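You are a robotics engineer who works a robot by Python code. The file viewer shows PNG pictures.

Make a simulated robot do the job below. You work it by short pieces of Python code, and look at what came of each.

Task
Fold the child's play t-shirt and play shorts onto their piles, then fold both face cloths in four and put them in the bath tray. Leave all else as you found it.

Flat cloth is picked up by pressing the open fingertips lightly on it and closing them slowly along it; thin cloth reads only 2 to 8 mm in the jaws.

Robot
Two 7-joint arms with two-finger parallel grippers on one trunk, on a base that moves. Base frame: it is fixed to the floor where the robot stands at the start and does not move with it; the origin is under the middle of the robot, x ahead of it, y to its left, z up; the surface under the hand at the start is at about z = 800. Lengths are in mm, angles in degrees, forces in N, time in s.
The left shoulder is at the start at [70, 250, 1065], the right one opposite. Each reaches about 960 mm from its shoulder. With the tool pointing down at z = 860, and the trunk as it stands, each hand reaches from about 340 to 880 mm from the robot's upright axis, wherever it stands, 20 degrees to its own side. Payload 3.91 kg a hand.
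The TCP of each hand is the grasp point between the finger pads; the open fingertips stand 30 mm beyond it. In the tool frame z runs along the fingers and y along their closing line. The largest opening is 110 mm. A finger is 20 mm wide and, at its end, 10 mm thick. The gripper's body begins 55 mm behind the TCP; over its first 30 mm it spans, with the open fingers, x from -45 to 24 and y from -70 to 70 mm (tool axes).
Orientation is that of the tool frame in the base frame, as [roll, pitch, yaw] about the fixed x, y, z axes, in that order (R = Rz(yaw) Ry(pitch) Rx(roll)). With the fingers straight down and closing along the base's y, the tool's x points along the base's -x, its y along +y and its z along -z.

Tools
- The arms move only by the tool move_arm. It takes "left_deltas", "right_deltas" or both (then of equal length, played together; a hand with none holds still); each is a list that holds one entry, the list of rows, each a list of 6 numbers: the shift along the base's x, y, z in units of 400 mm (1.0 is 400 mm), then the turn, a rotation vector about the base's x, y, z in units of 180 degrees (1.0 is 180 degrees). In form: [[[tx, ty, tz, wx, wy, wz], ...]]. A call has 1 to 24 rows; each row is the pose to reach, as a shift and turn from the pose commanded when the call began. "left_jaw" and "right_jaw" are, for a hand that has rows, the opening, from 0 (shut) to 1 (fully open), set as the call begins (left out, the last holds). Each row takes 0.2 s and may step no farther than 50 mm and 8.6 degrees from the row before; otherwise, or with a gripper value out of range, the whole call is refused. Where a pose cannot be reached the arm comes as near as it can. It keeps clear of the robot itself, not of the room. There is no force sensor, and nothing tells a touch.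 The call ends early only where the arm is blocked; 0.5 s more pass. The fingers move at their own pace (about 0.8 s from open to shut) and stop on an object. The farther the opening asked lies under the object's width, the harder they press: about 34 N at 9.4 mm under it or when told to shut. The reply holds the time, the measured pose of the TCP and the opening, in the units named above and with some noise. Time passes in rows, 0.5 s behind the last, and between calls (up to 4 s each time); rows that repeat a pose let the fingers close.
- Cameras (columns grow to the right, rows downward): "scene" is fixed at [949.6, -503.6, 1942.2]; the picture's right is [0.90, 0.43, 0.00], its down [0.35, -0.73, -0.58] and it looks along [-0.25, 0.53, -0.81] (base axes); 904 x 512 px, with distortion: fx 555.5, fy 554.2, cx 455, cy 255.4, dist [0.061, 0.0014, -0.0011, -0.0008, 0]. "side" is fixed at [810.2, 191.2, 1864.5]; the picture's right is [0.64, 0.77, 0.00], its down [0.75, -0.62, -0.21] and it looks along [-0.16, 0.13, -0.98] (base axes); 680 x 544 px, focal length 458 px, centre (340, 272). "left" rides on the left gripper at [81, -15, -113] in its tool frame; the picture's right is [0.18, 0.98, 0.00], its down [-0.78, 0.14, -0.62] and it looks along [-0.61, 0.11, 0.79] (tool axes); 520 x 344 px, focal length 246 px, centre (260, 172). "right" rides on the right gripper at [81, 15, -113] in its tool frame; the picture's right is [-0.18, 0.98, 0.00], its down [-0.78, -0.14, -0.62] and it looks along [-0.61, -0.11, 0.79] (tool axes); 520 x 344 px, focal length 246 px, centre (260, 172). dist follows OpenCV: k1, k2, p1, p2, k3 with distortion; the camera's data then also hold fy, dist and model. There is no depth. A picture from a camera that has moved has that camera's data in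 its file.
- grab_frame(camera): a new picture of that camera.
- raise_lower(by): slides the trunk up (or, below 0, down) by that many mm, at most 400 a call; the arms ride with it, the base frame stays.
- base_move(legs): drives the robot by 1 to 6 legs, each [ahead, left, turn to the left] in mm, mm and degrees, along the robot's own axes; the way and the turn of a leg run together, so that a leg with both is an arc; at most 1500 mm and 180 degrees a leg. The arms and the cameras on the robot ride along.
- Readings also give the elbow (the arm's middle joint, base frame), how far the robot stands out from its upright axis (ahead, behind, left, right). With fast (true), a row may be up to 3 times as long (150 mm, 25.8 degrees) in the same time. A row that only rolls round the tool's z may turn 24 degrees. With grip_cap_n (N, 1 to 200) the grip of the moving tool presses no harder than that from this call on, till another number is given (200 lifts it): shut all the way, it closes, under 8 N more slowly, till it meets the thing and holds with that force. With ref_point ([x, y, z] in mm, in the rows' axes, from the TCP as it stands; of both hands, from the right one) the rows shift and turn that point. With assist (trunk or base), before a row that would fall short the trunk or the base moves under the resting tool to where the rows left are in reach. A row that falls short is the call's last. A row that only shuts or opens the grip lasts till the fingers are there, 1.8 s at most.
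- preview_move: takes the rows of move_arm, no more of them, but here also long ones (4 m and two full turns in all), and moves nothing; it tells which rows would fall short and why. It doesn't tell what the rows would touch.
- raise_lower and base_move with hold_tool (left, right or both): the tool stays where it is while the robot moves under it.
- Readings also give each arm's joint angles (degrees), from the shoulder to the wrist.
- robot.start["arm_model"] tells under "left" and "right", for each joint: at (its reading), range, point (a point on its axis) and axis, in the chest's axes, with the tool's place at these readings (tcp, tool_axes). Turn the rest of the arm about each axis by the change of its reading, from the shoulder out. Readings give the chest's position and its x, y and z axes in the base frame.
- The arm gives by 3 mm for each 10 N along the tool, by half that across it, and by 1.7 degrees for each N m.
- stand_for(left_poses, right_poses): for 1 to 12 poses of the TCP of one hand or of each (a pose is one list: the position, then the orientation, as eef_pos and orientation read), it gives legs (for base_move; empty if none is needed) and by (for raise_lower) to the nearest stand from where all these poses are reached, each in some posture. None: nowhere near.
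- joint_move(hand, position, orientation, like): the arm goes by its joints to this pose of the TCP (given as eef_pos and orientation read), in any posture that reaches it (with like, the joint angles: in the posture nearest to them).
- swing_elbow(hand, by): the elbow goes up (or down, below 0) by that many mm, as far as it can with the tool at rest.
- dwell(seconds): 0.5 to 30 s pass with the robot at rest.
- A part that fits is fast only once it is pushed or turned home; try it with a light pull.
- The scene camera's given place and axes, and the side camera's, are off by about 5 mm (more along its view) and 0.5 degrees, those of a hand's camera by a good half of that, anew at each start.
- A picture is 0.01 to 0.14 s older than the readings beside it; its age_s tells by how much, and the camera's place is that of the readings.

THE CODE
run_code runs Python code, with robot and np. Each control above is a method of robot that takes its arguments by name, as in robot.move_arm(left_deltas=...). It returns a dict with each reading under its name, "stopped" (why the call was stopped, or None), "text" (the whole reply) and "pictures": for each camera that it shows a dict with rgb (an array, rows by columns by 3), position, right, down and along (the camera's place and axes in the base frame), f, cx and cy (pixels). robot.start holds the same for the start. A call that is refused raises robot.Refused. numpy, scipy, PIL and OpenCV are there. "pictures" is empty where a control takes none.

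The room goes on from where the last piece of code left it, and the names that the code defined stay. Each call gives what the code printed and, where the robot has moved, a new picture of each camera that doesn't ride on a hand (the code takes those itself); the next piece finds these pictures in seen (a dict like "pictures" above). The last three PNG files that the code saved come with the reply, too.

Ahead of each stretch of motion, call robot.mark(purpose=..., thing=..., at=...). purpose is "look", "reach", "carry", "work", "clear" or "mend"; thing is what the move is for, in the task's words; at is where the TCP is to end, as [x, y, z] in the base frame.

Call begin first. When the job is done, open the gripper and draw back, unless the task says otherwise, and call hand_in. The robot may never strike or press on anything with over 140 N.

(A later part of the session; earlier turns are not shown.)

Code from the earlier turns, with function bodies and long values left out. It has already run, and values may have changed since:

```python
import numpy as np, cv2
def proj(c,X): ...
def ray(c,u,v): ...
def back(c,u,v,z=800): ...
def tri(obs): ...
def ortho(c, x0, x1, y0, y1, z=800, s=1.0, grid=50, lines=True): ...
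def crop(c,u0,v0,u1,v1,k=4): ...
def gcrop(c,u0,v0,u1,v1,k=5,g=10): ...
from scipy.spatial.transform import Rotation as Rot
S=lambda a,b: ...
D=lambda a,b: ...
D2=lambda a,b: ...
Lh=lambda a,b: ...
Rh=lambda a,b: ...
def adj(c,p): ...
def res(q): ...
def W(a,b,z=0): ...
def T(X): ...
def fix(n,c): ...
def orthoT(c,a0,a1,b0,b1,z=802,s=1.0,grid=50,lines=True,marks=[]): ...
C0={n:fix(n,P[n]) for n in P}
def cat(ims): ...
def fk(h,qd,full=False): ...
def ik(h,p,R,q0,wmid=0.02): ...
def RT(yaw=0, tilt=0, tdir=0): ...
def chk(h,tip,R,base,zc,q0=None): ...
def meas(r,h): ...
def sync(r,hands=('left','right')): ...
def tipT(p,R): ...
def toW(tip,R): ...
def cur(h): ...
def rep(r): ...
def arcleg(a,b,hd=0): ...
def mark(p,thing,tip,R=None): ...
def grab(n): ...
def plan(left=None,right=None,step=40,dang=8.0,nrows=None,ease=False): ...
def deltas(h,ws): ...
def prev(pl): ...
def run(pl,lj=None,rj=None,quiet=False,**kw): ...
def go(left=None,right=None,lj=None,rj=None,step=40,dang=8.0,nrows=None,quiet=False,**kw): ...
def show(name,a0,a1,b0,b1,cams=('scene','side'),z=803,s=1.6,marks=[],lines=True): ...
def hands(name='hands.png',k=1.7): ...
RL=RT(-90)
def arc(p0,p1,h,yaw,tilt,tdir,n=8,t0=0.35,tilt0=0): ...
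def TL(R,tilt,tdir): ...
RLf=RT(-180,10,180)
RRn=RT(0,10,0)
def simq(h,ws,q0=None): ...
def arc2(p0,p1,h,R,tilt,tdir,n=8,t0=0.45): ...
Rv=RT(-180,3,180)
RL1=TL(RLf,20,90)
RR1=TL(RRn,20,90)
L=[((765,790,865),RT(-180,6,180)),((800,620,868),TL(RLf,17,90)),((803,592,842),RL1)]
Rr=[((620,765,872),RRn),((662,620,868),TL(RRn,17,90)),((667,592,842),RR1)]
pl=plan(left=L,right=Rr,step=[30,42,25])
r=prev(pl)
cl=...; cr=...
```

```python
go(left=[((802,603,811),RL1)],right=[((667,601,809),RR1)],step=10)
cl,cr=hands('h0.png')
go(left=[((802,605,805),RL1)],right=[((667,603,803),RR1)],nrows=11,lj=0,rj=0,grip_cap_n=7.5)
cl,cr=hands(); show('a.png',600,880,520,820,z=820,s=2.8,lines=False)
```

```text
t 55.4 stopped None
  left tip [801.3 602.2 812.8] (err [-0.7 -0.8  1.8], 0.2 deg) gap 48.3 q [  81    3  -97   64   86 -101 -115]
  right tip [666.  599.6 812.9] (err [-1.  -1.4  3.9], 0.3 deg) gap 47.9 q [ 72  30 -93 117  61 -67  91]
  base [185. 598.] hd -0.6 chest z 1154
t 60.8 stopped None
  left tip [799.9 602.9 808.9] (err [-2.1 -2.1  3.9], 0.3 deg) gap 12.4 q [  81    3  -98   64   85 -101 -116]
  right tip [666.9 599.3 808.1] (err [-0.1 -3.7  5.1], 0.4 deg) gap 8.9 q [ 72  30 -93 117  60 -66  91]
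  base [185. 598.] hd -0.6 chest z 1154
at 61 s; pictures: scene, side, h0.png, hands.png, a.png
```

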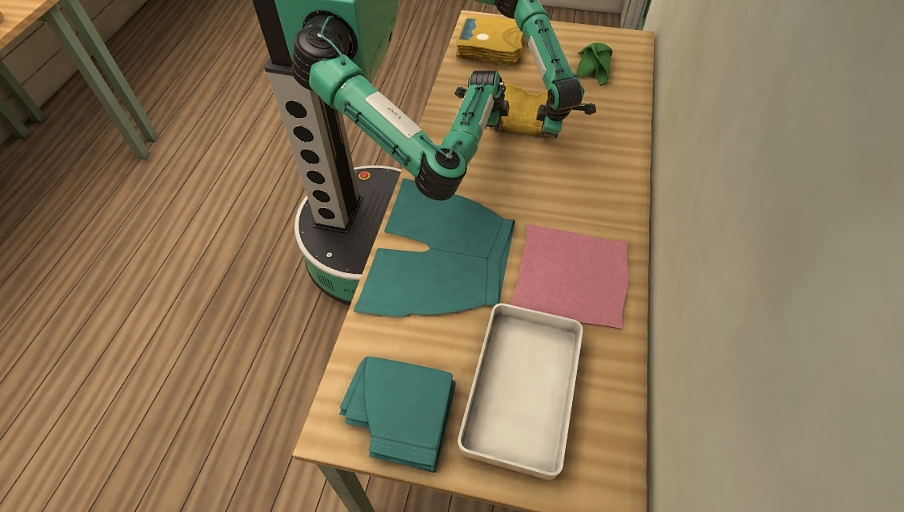

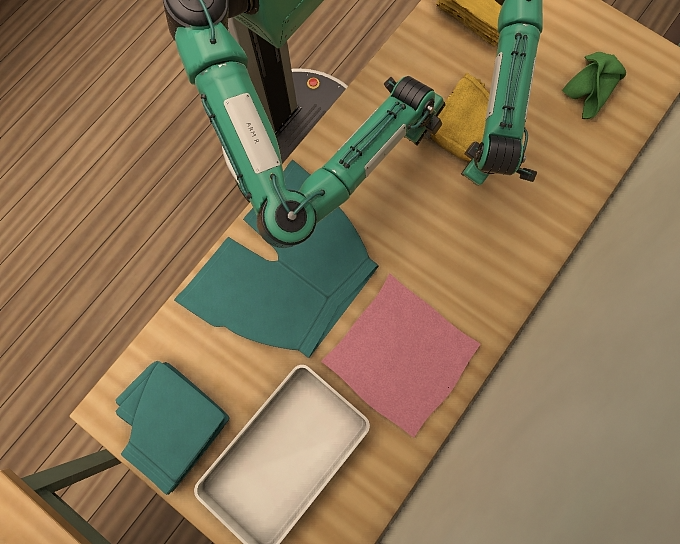

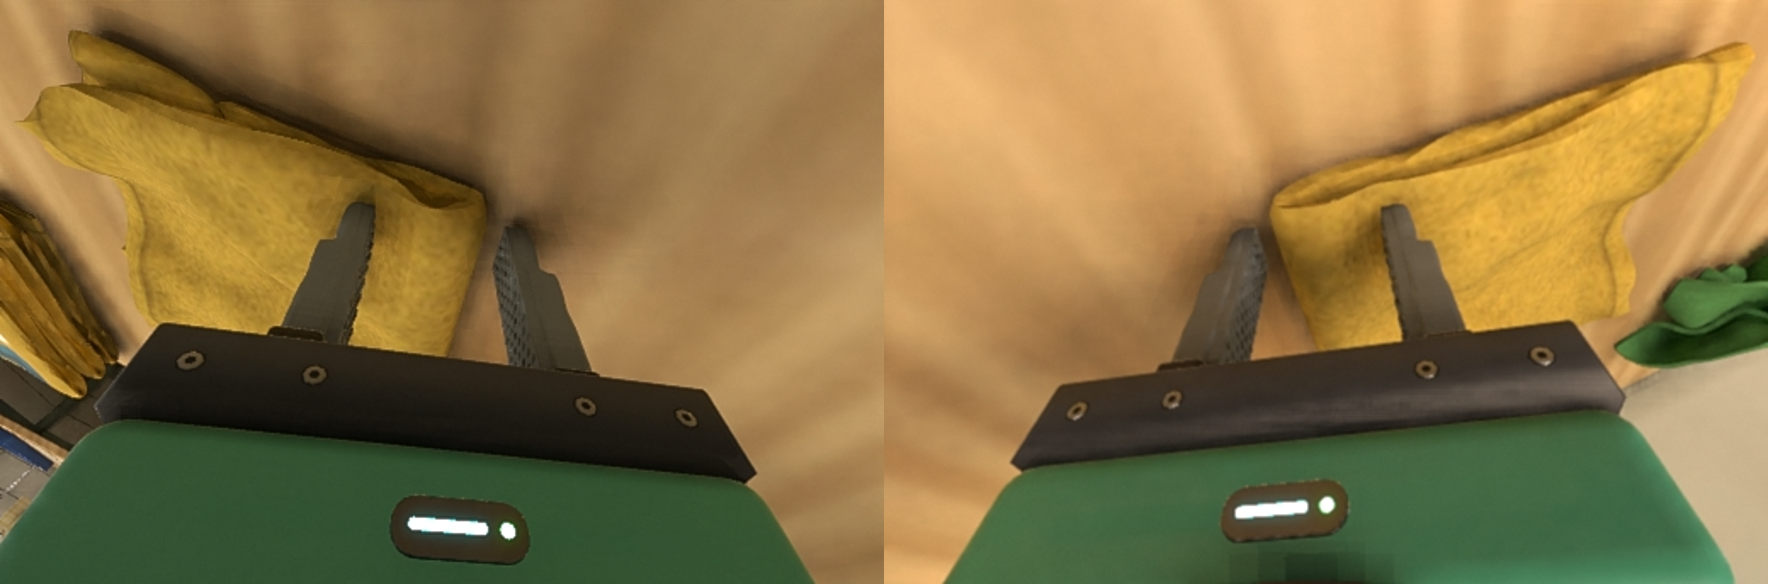

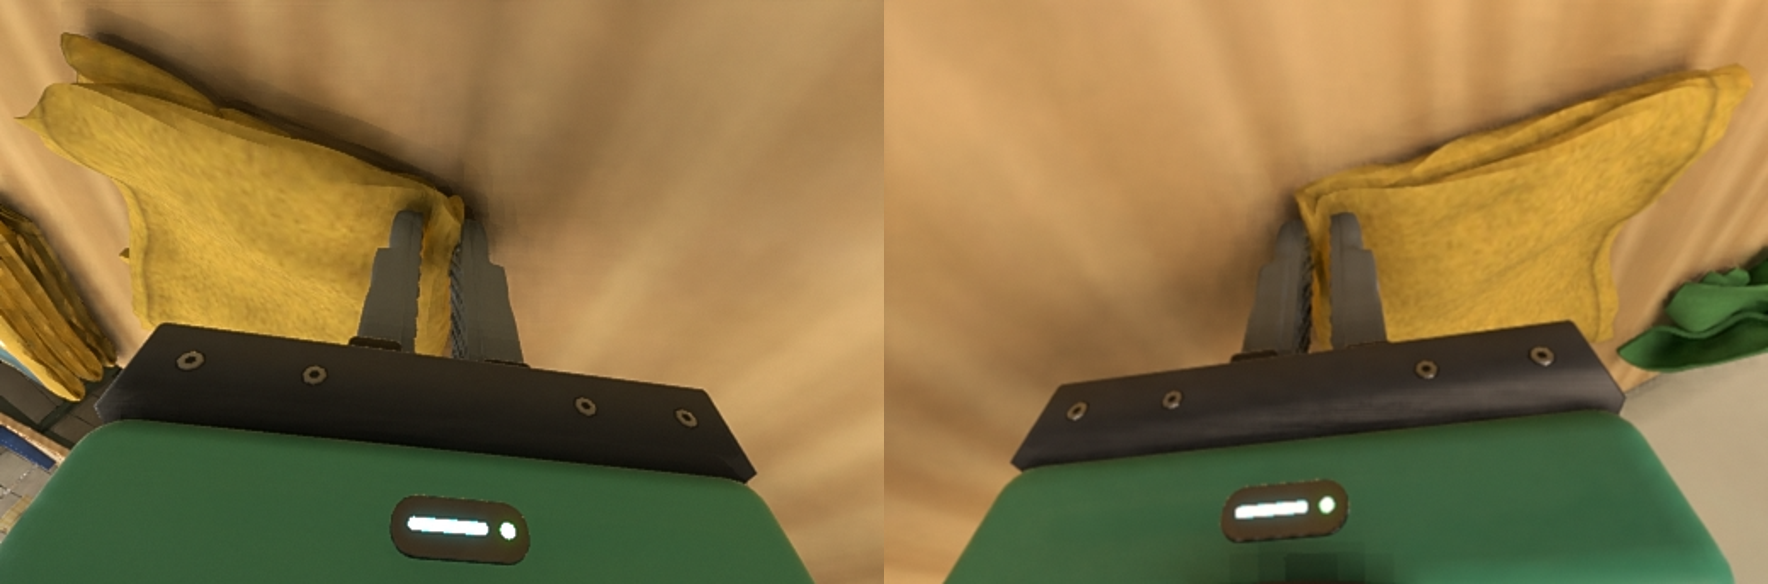

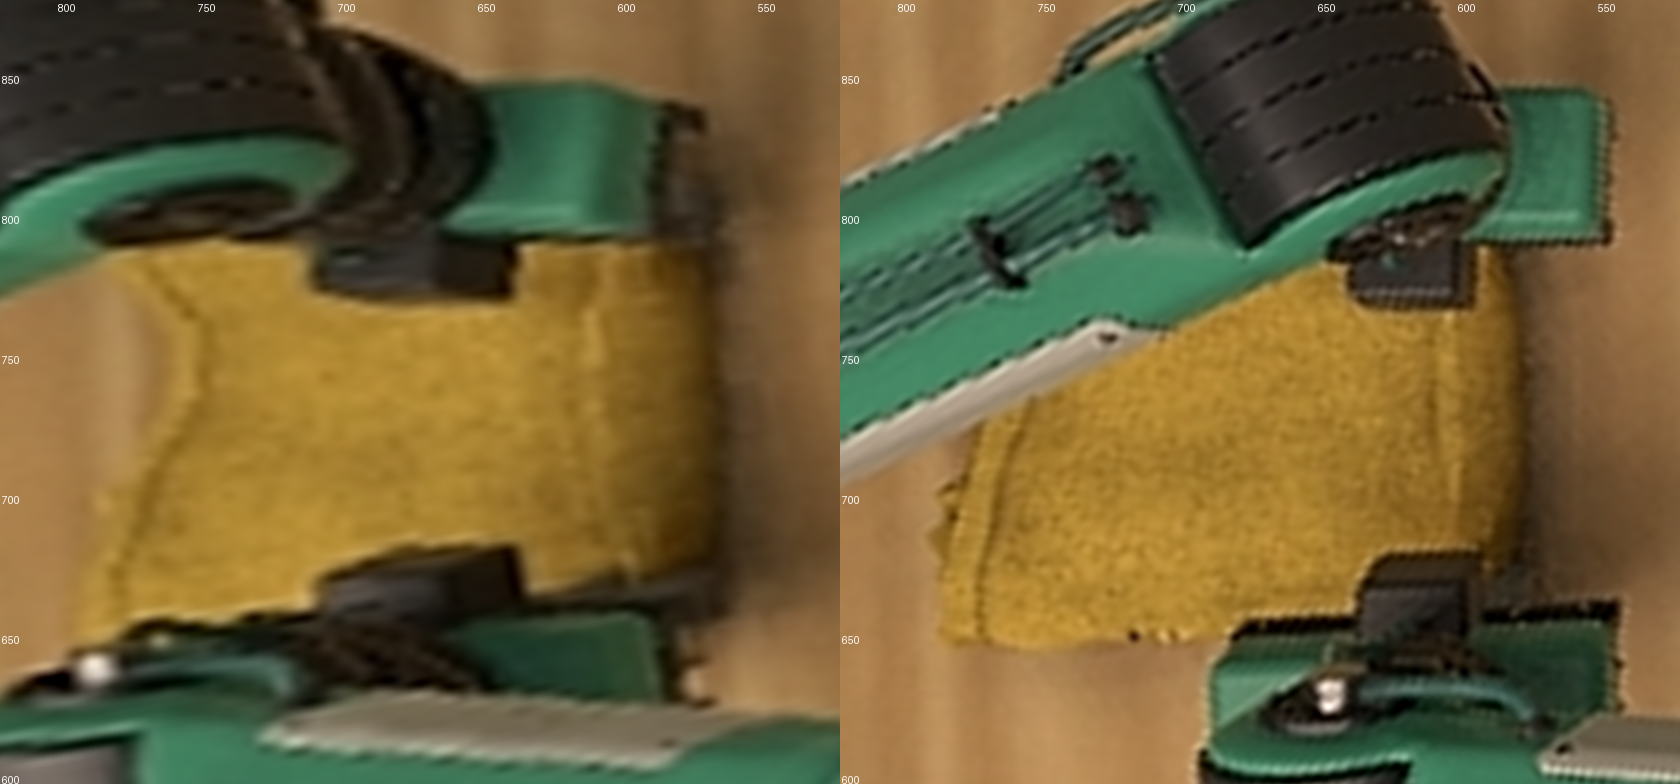

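```python
def pair(c,yaw,tilt,sep=135,lean=10):
    # hands either side of point c; yaw 0: left is far (+a). tilt>0: fingers lean toward +b at yaw 0
    Rz=Rot.from_euler('z',yaw,degrees=True).as_matrix(); e=Rz@np.array([1.,0,0]); c=np.array(c,float)
    return (c+e*sep/2,Rz@TL(RT(-180,lean,180),tilt,90)),(c-e*sep/2-np.array([0,0,2.]),Rz@TL(RT(0,lean,0),tilt,90))
def pairs(ks,**kw):
    o=[pair(*k,**kw) for k in ks]; return [x[0] for x in o],[x[1] for x in o]
L,Rr=pairs([((734.5,606,807),0,20),((735,625,860),0,16),((737,680,950),0,6),((745,715,1030),0,0),((760,715,1075),5,0)])
pl=plan(left=L,right=Rr,step=[1.6,22,30,32,25]); r=prev(pl)
if 'every row is in reach' in r['text']:
    mark('carry','folded play t-shirt to its pile',(485,1062,873),RL)
    run(pl,lj=0,rj=0,grip_cap_n=34); cl,cr=hands()
```

```text
14 rows: every row is in reach
t 64.8 stopped None
  left tip [ 825.9  721.9 1075.1] (err [-1.4  1.   0.1], 0.3 deg) gap 7.7 q [ 102   26  -88   76  107 -105 -121]
  right tip [ 690.4  705.7 1074. ] (err [-2.3 -3.4  1. ], 0.1 deg) gap 7.7 q [ 100    3  -80   95   90 -100   86]
  base [185. 598.] hd -0.6 chest z 1153
at 65 s; pictures: scene, side, hands.png
```

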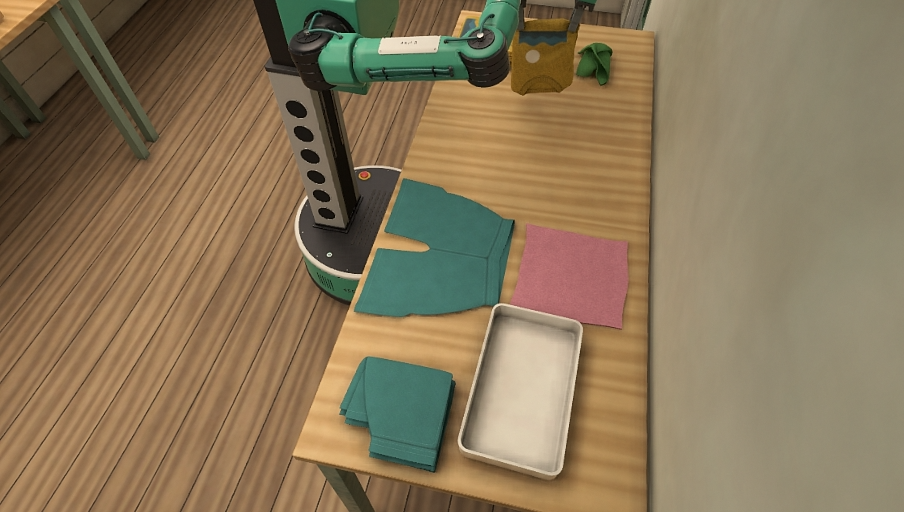

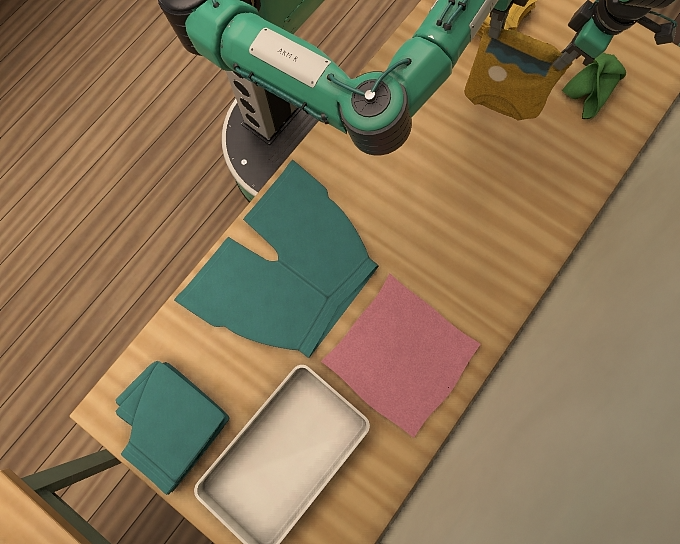

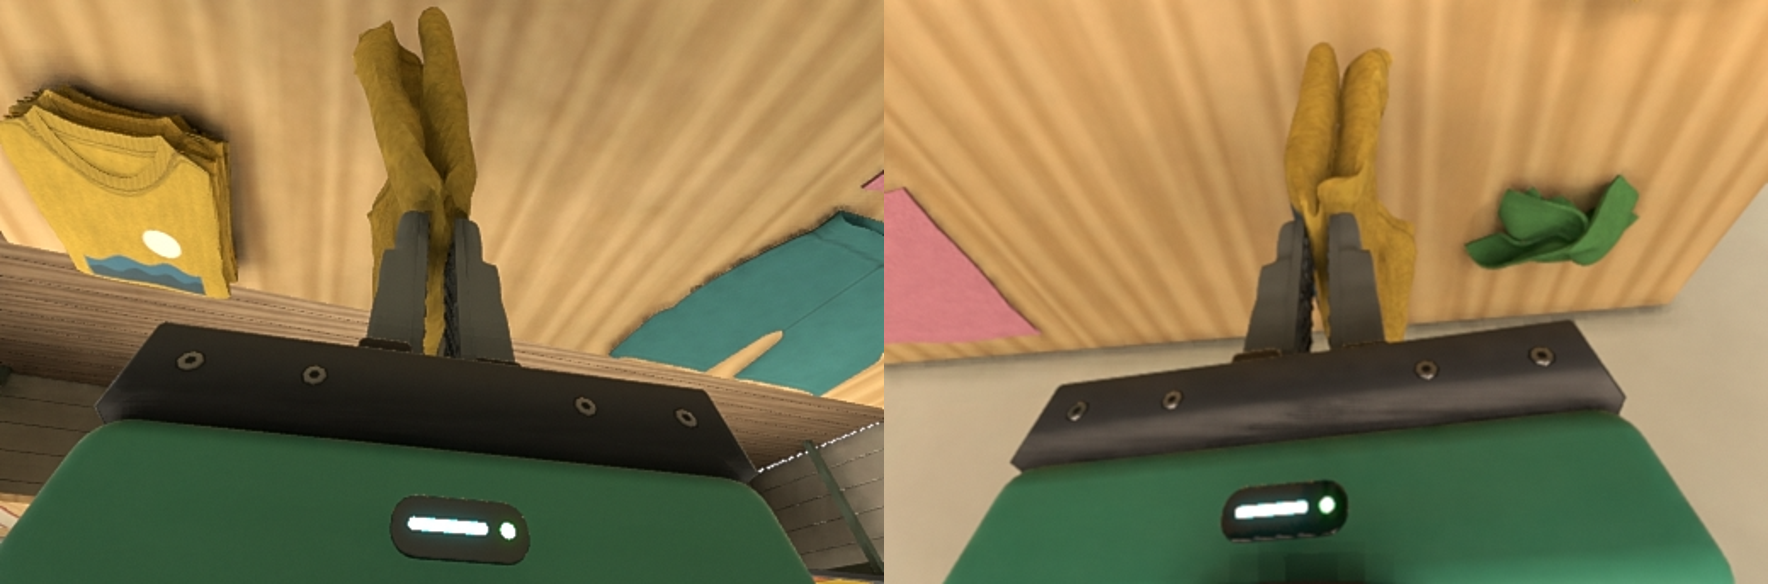

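```python
cs=grab('scene'); cd=grab('side')
cat([gcrop(cs,490,0,600,110,8),gcrop(cd,450,10,580,130,7)]).save('a.png')
cat([orthoT(cl,420,720,860,1130,z=z,s=3,lines=True) for z in (853,)]+[orthoT(C0['scene'],420,720,860,1130,z=853,s=3)]).save('b.png')
```

```text
at 65 s; pictures: a.png, b.png
```

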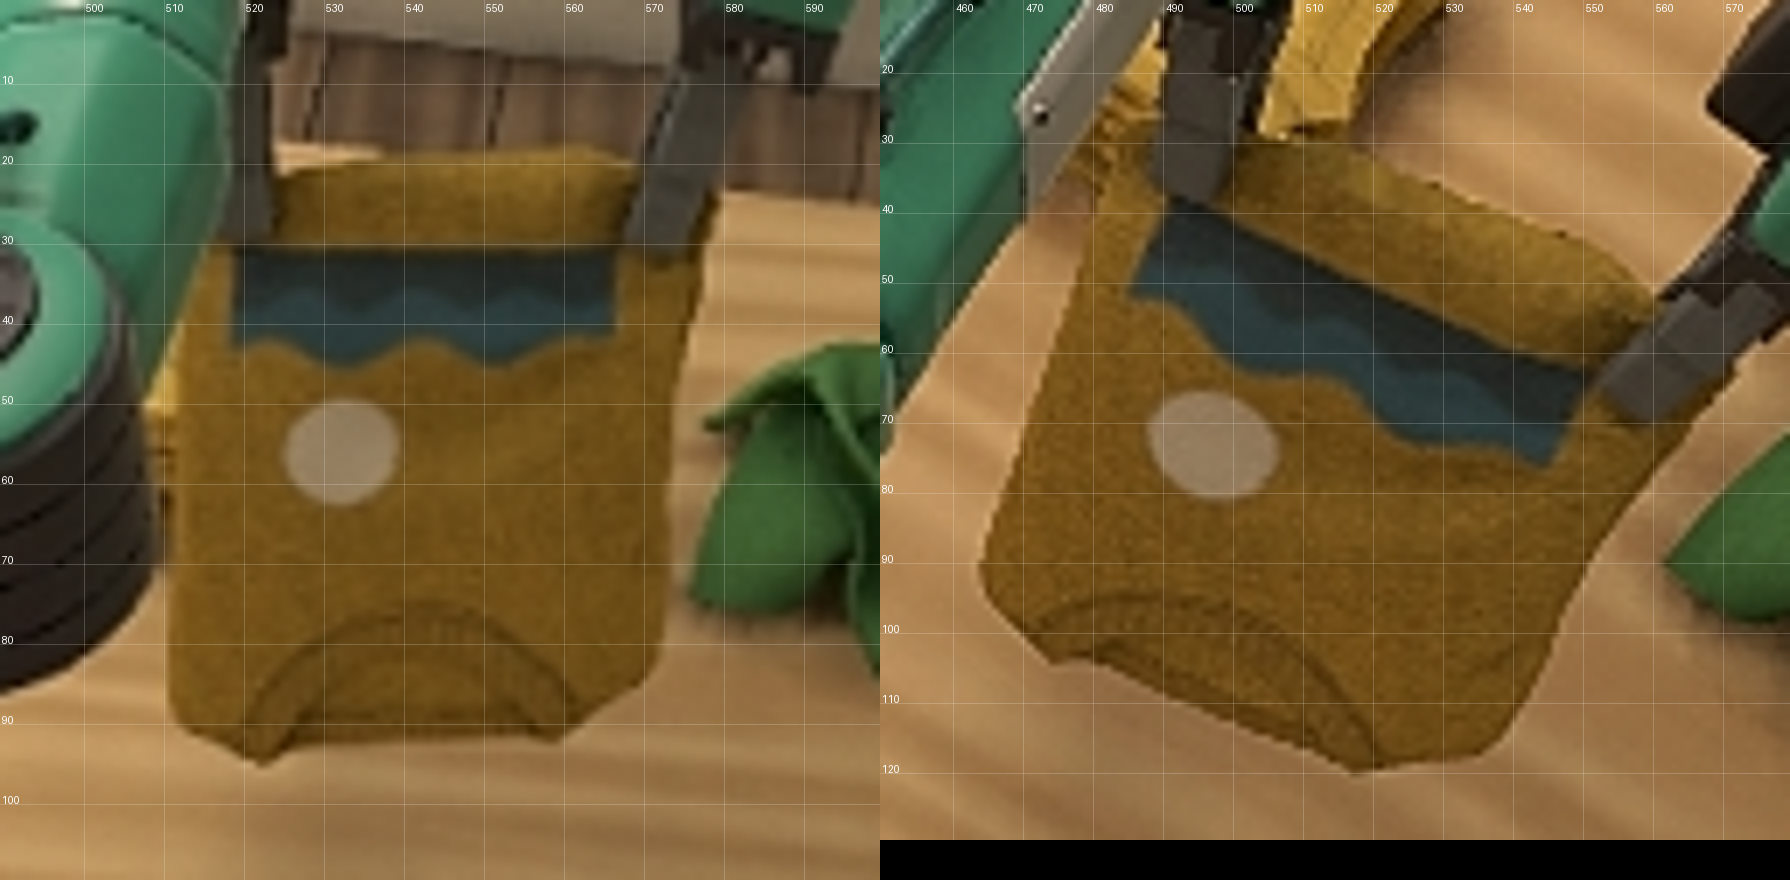

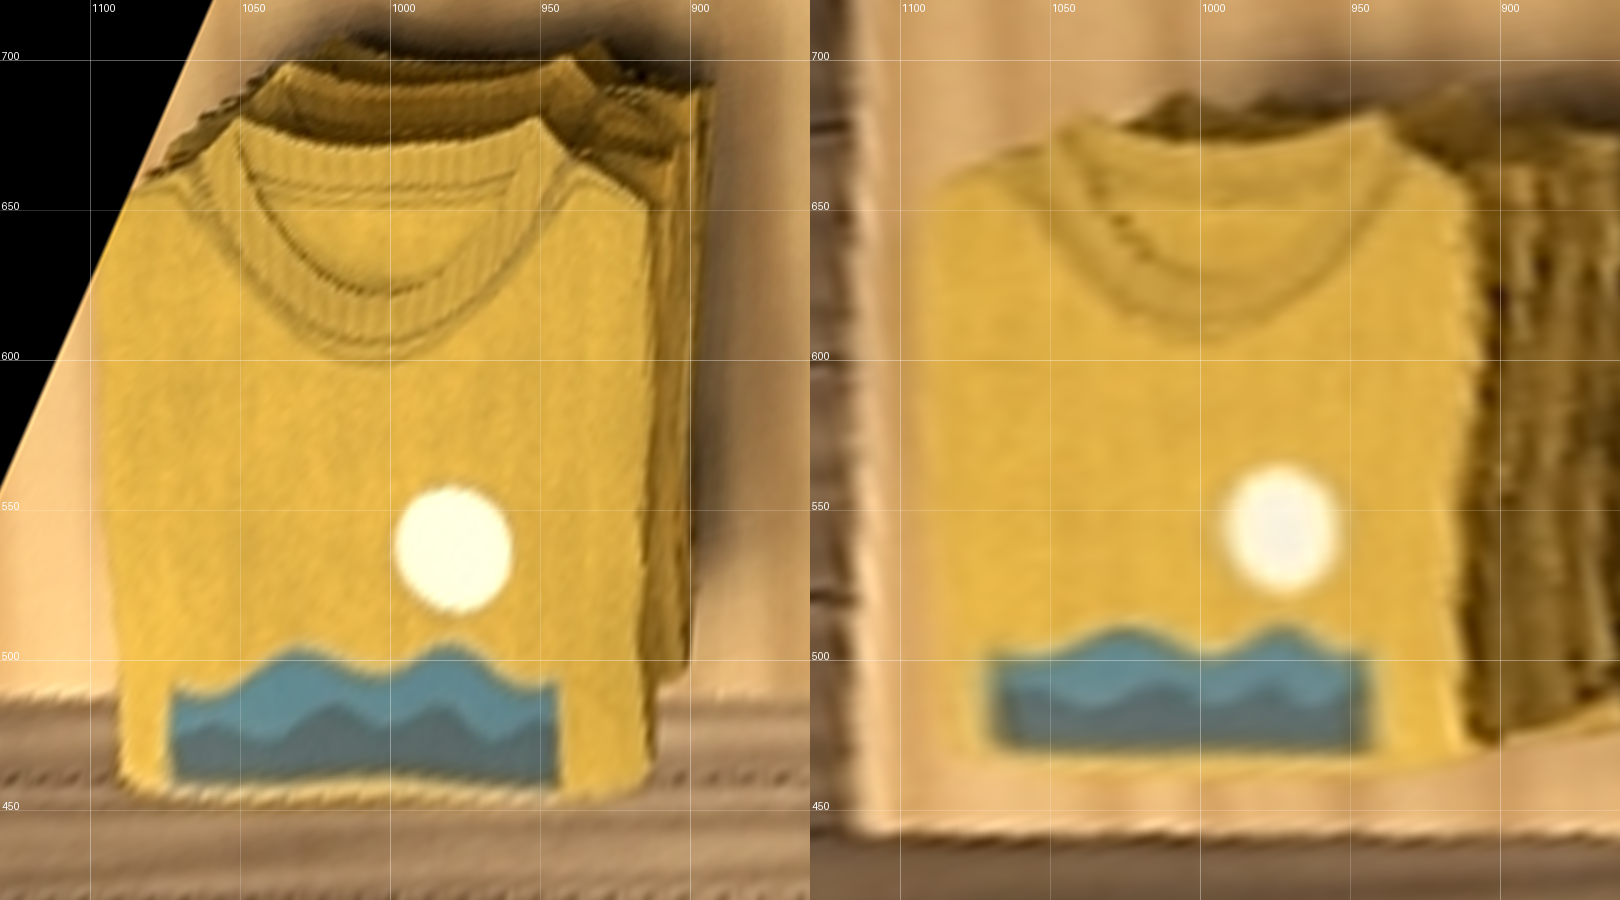

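```python
for nm,s_,d_ in [('collar near',(522,95),(474,104.5)),('collar far',(558.5,92),(517.5,120)),('top mid',(545,19),(528,37)),('sun',(532,56),(497,73))]:
    X,e=tri([(cs,*s_),(cd,*d_)]); print(nm,T(X).round(1),e)
L,Rr=pairs([((800,680,1075),45,-6),((850,610,1075),90,-10)])
pl=plan(left=L,right=Rr,step=30,dang=6.5); r=prev(pl)
for h in pl: print(h,simq(h,pl[h]))
for ba in(40,0):
  for c,tl in(((725,997,1075),-10),((700,997,1030),-10),((600,997,970),-20),((490,997,873),-35),((440,997,890),-35)):
    l,rr=pair(c,90,tl)
    print(ba,c,l[1][:,2].round(2),[ (x[0].round(),round(x[1],1)) for x in (chk('left',*l,(ba,997),1153,np.array([80,20,-90,80,80,-80,-30.])),chk('right',*rr,(ba,997),1153,np.array([80,20,-90,80,80,-80,-30.])))])
```

```text
collar near [719.2 695.3 855.1] [array([0.3, 0.1]), array([-0.4, -0.3])]
collar far [825.9 714.8 868.2] [array([0.3, 0.1]), array([-0.4, -0.3])]
top mid [ 751.8  710.1 1095.6] [array([-0.5, -0.1]), array([0.5, 0.5])]
sun [733.3 690.6 993.9] [array([0.1, 0.1]), array([-0.2, -0.1])]
14 rows: every row is in reach
left (array([104.,  30., -91.,  87.,  99., -83., -32.]), np.float64(0.0), 'elbow', array([ 606., 1020., 1244.]), 'wrist', array([ 812.,  716., 1288.]))
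right (array([104.,  24., -91.,  85.,  99., -82., -31.]), np.float64(0.0), 'elbow', array([ 613.,  195., 1244.]), 'wrist', array([ 812.,  504., 1286.]))
40 (725, 997, 1075) [ 0.17 -0.17 -0.97] [(array([104.,  25., -91.,  82.,  99., -83., -34.]), np.float64(0.0)), (array([103.,  25., -91.,  82.,  99., -83., -34.]), np.float64(0.0))]
40 (700, 997, 1030) [ 0.17 -0.17 -0.97] [(array([100.,  28., -91.,  89.,  95., -80., -29.]), np.float64(0.0)), (array([100.,  28., -91.,  89.,  95., -80., -29.]), np.float64(0.0))]
40 (600, 997, 970) [ 0.34 -0.17 -0.93] [(array([ 95.,  36., -93., 116.,  76., -75.,  -9.]), np.float64(0.0)), (array([ 95.,  36., -93., 116.,  75., -75.,  -9.]), np.float64(0.0))]
40 (490, 997, 873) [ 0.56 -0.17 -0.81] [(array([  78.,   36., -100.,  139.,   35.,  -85.,   14.]), np.float64(0.0)), (array([  77.,   36., -100.,  139.,   34.,  -85.,   14.]), np.float64(0.0))]
40 (440, 997, 890) [ 0.56 -0.17 -0.81] [(array([  83.,   31., -104.,  144.,   38.,  -91.,   23.]), np.float64(10.4)), (array([  90.,   29., -111.,  144.,   39.,  -86.,   29.]), np.float64(10.1))]
0 (725, 997, 1075) [ 0.17 -0.17 -0.97] [(array([102.,  21., -90.,  72.,  98., -84., -40.]), np.float64(0.0)), (array([102.,  21., -90.,  72.,  98., -84., -40.]), np.float64(0.0))]
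0 (700, 997, 1030) [ 0.17 -0.17 -0.97] [(array([ 99.,  25., -90.,  80.,  95., -81., -35.]), np.float64(0.0)), (array([ 98.,  25., -90.,  80.,  95., -81., -35.]), np.float64(0.0))]
0 (600, 997, 970) [ 0.34 -0.17 -0.93] [(array([ 93.,  34., -91., 109.,  76., -75., -14.]), np.float64(0.0)), (array([ 93.,  34., -91., 109.,  76., -75., -14.]), np.float64(0.0))]
0 (490, 997, 873) [ 0.56 -0.17 -0.81] [(array([ 76.,  37., -96., 133.,  36., -82.,   7.]), np.float64(0.0)), (array([ 76.,  37., -96., 133.,  36., -82.,   7.]), np.float64(0.0))]
0 (440, 997, 890) [ 0.56 -0.17 -0.81] [(array([  83.,   35., -102.,  141.,   38.,  -85.,   18.]), np.float64(0.0)), (array([  83.,   35., -102.,  141.,   37.,  -86.,   17.]), np.float64(0.0))]
at 65 s; pictures: scene, side
```

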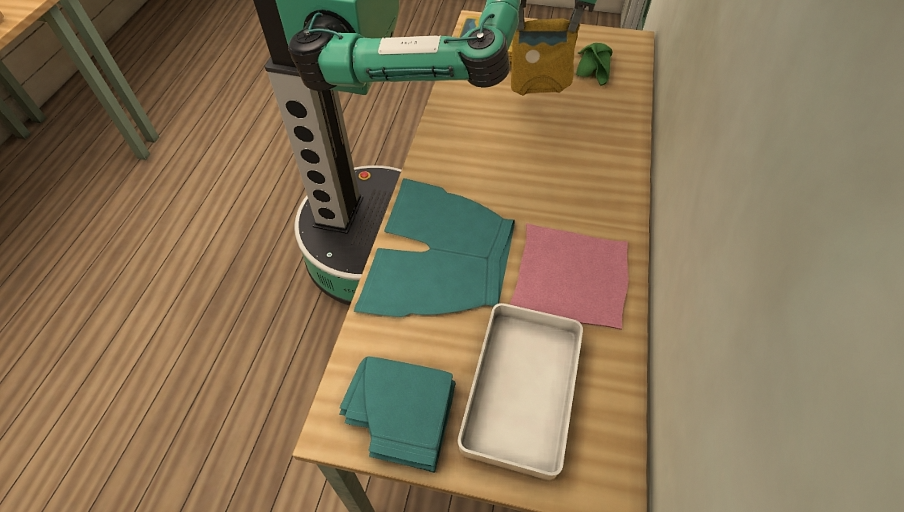

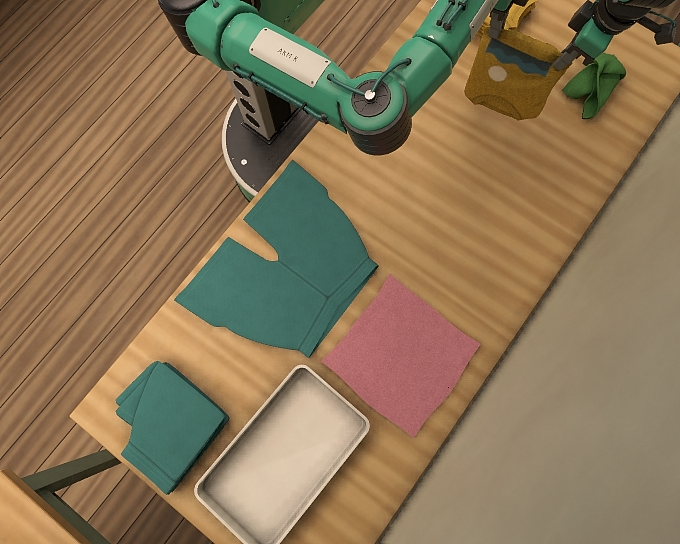

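```python
L,Rr=pairs([((815,675,1095),45,-6),((890,600,1100),90,-10)])
Rr=[(p+[0,0,8],R) for p,R in Rr]
pl=plan(left=L,right=Rr,step=30,dang=6.5); r=prev(pl)
if 'every row is in reach' in r['text']:
    run(pl)
    leg=arcleg(20,993); print(leg)
    r=robot.base_move(legs=[leg]); sync(r); rep(r)
    cl,cr=hands()
```

```text
14 rows: every row is in reach
t 69.4 stopped None
  left tip [ 889.7  666.1 1100.5] (err [-0.3 -1.4  0.5], 0.2 deg) gap 7.2 q [106  25 -91  77 101 -84 -37]
  right tip [ 886.   530.4 1108.5] (err [-4.  -2.1  2.5], 0.3 deg) gap 7.6 q [ 97  21 -74  76  89 -95 -36]
  base [185. 598.] hd -0.6 chest z 1153
[-167.3135598063414, 394.4910731564498, 0.5999999999999996]
t 72.3 stopped None
  left tip [ 726.7 1055.8 1099.6] (err [0. 0. 0.], 0.0 deg) gap 7.2 q [106  24 -91  77 101 -84 -37]
  right tip [ 725.2  919.5 1107.3] (err [0. 0. 0.], 0.0 deg) gap 7.6 q [ 97  21 -74  76  89 -95 -36]
  base [ 22. 983.] hd -0.3 chest z 1152
at 73 s; pictures: scene, side, hands.png
```

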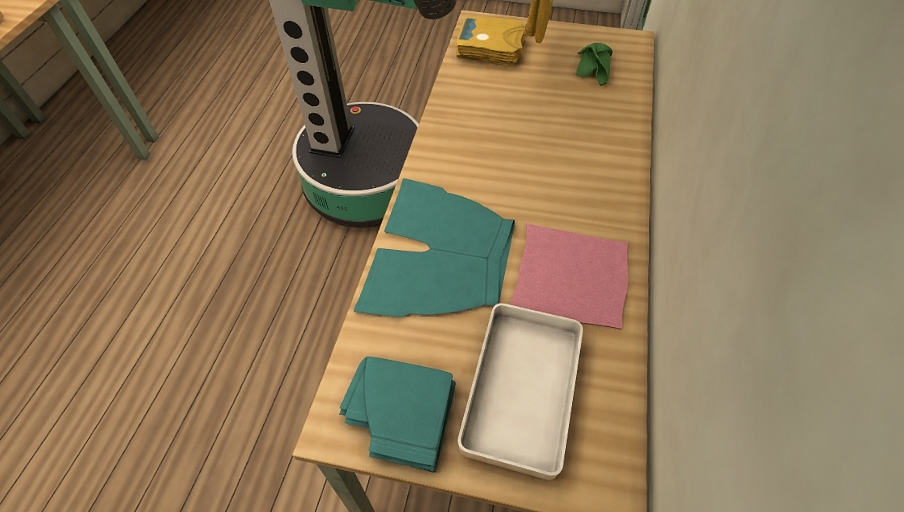

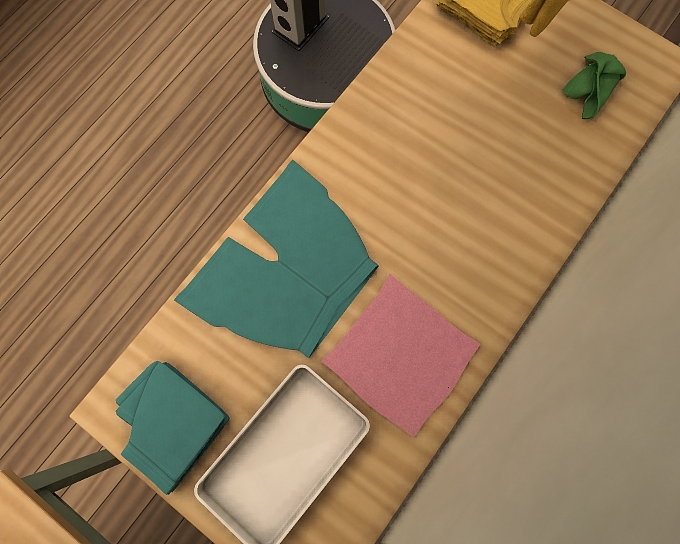

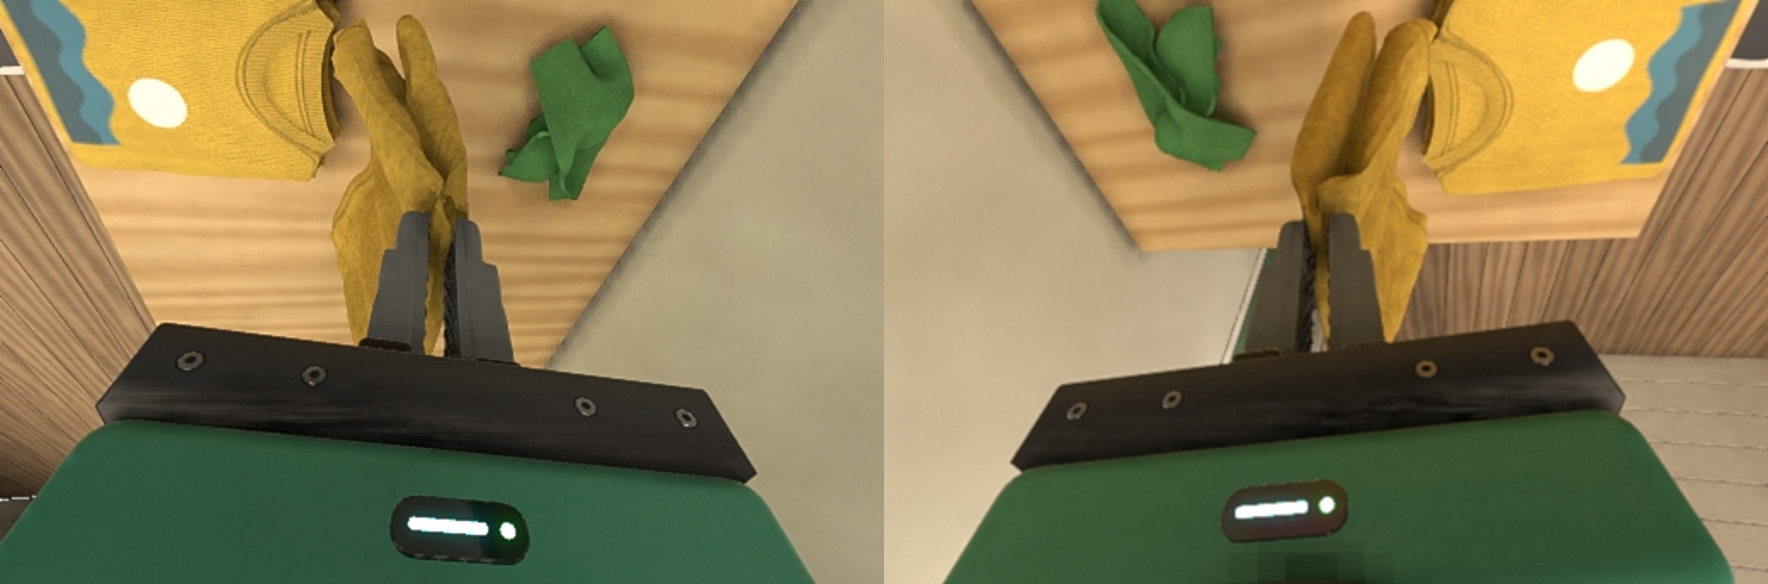

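```python
ks=[((738,996,1065),90,-10),((733,997,1028),90,-10),((690,997,1016),90,-14),((620,997,985),90,-22),((545,997,928),90,-30),((500,997,888),90,-35),((482,997,874),90,-35)]
L,Rr=pairs(ks,sep=136)
off=[(0,8),(0,8),(-2,8),(-4,7),(-6,5),(-8,3),(-8,2)]
Rr=[(p+[o[0],0,o[1]],R) for (p,R),o in zip(Rr,off)]
pl=plan(left=L,right=Rr,step=[25,22,22,24,24,18,12],dang=6); r=prev(pl)
if 'every row is in reach' in r['text']:
    run(pl); cl,cr=hands(); show('a.png',400,750,830,1150,z=872,s=2.5)
```

```text
19 rows: every row is in reach
t 78.4 stopped None
  left tip [ 482.2 1065.5  876.2] (err [0.2 0.5 2.2], 0.5 deg) gap 7.9 q [  88   38 -110  140   35  -79   19]
  right tip [472.9 929.4 874.5] (err [-1.1  0.4  0.5], 0.2 deg) gap 7.7 q [ 74  33 -95 138  34 -89  12]
  base [ 22. 983.] hd -0.3 chest z 1153
at 78 s; pictures: scene, side, hands.png, a.png
```

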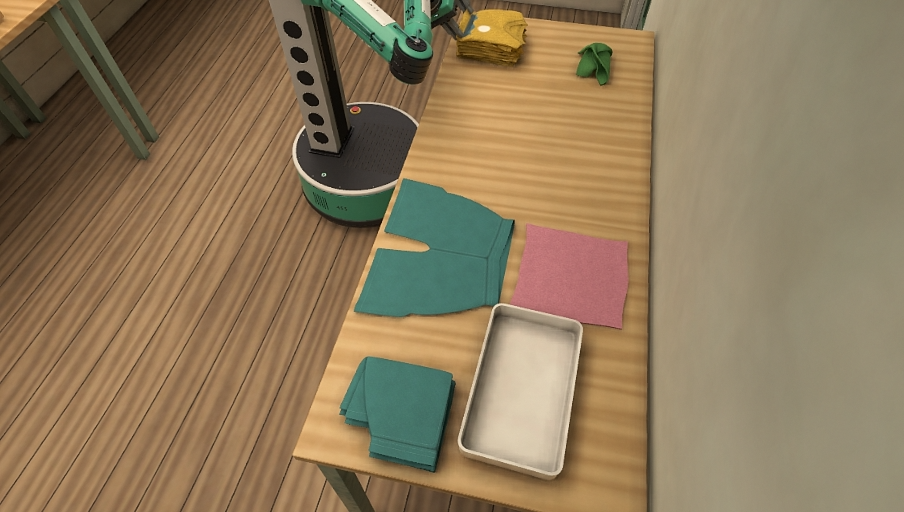

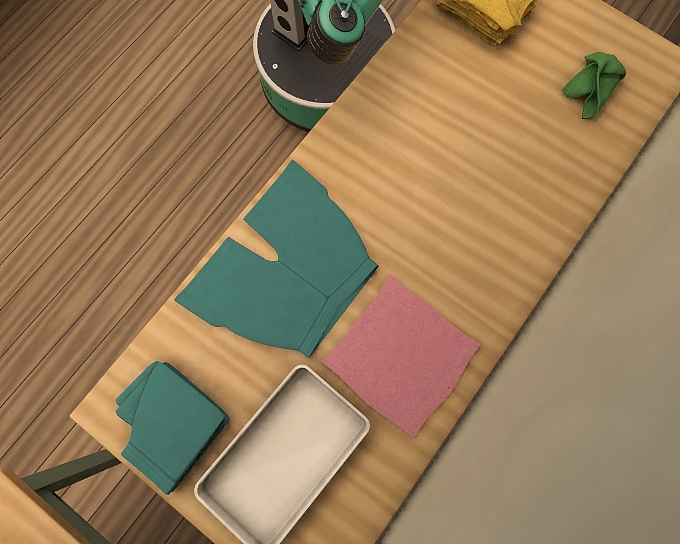

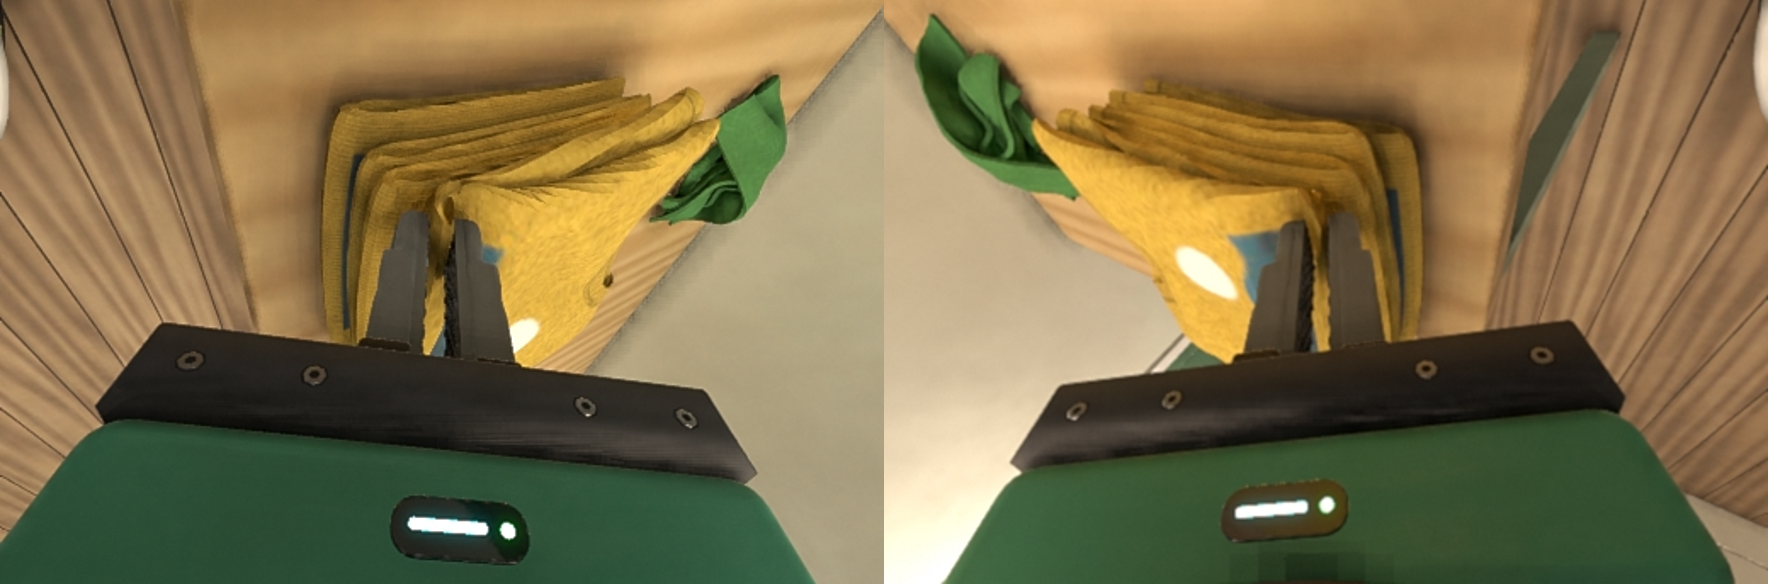

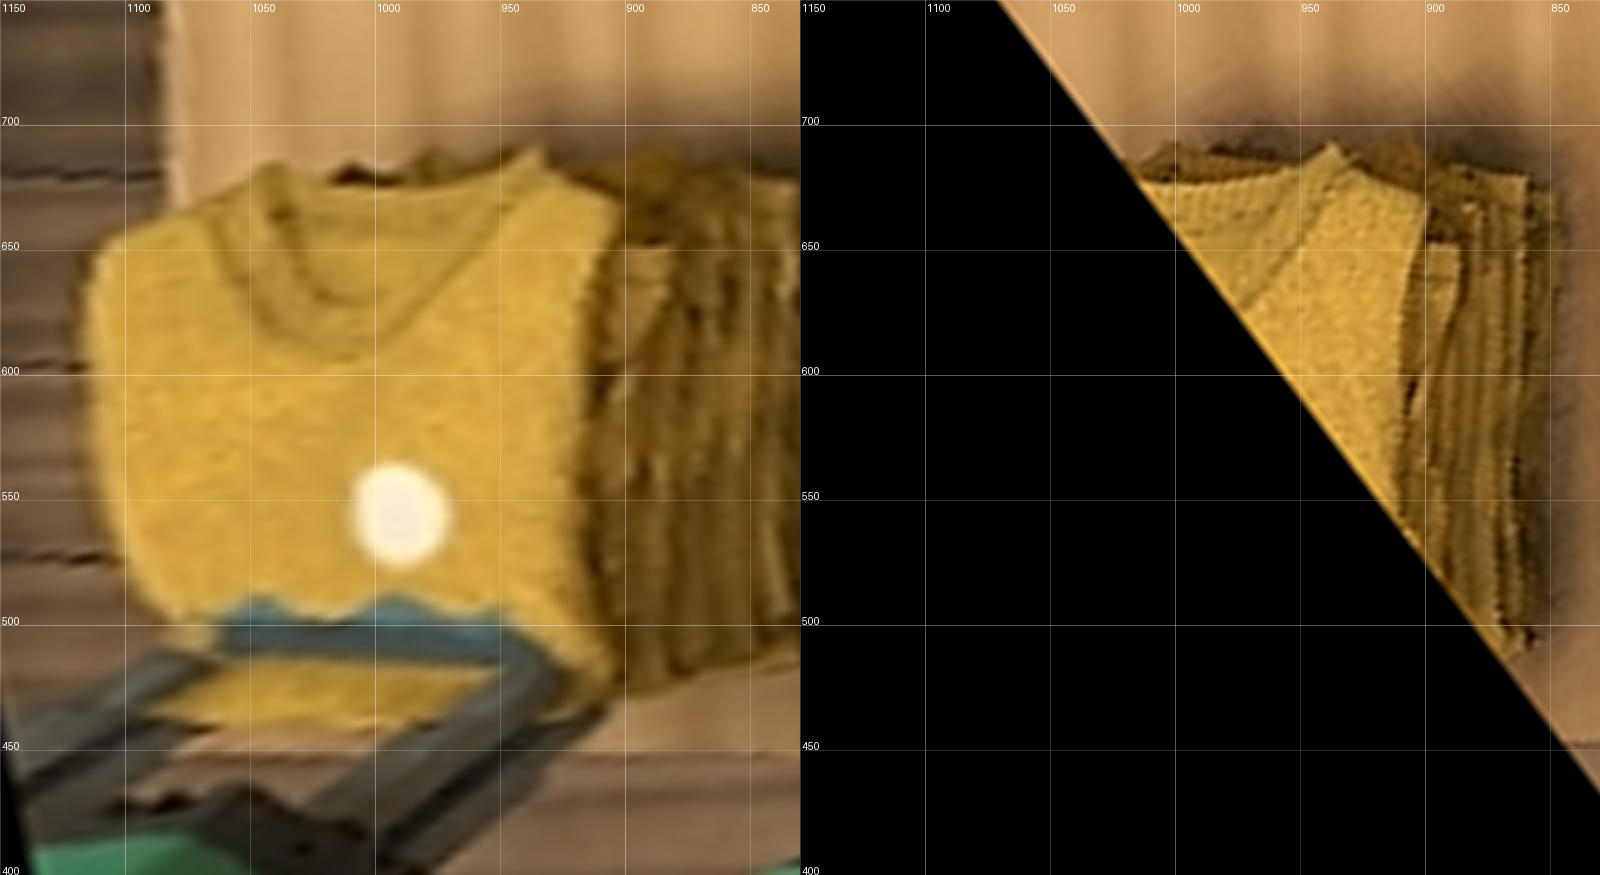

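```python
def pr(ks,off=(-8,0,2)):
    L,Rr=pairs(ks,sep=136); return L,[(p+off,R) for p,R in Rr]
mark('clear','let go of folded play t-shirt',(450,1065,980),RL)
L,Rr=pr([((480,997,879),90,-33)])
go(left=L,right=Rr,nrows=2,lj=34,rj=34)
L,Rr=pr([((462,997,892),90,-27),((448,997,920),90,-18),((455,997,985),90,-5)])
pl=plan(left=L,right=Rr,step=[14,20,30],dang=6); r=prev(pl)
if 'every row is in reach' in r['text']:
    run(pl); cl,cr=hands(); show('a.png',400,750,830,1150,z=878,s=2.5)
```

```text
t 79.4 stopped None
  left tip [ 478.6 1065.9  880.3] (err [-1.4  0.9  1.3], 0.1 deg) gap 33.6 q [  89   38 -108  139   40  -78   18]
  right tip [471.2 930.  879.1] (err [-0.8  1.   0.1], 0.6 deg) gap 34.0 q [ 74  33 -94 138  37 -89  11]
  base [ 22. 983.] hd -0.3 chest z 1153
6 rows: every row is in reach
t 81.7 stopped None
  left tip [ 455.2 1066.1  984. ] (err [ 0.2  1.1 -1. ], 0.2 deg) gap 33.6 q [101  40 -94 130  94 -77  -1]
  right tip [445.4 927.8 983.9] (err [-1.6 -1.2 -1.1], 0.3 deg) gap 34.0 q [ 84  33 -75 129  87 -92   4]
  base [ 22. 983.] hd -0.3 chest z 1153
at 82 s; pictures: scene, side, hands.png, a.png
```

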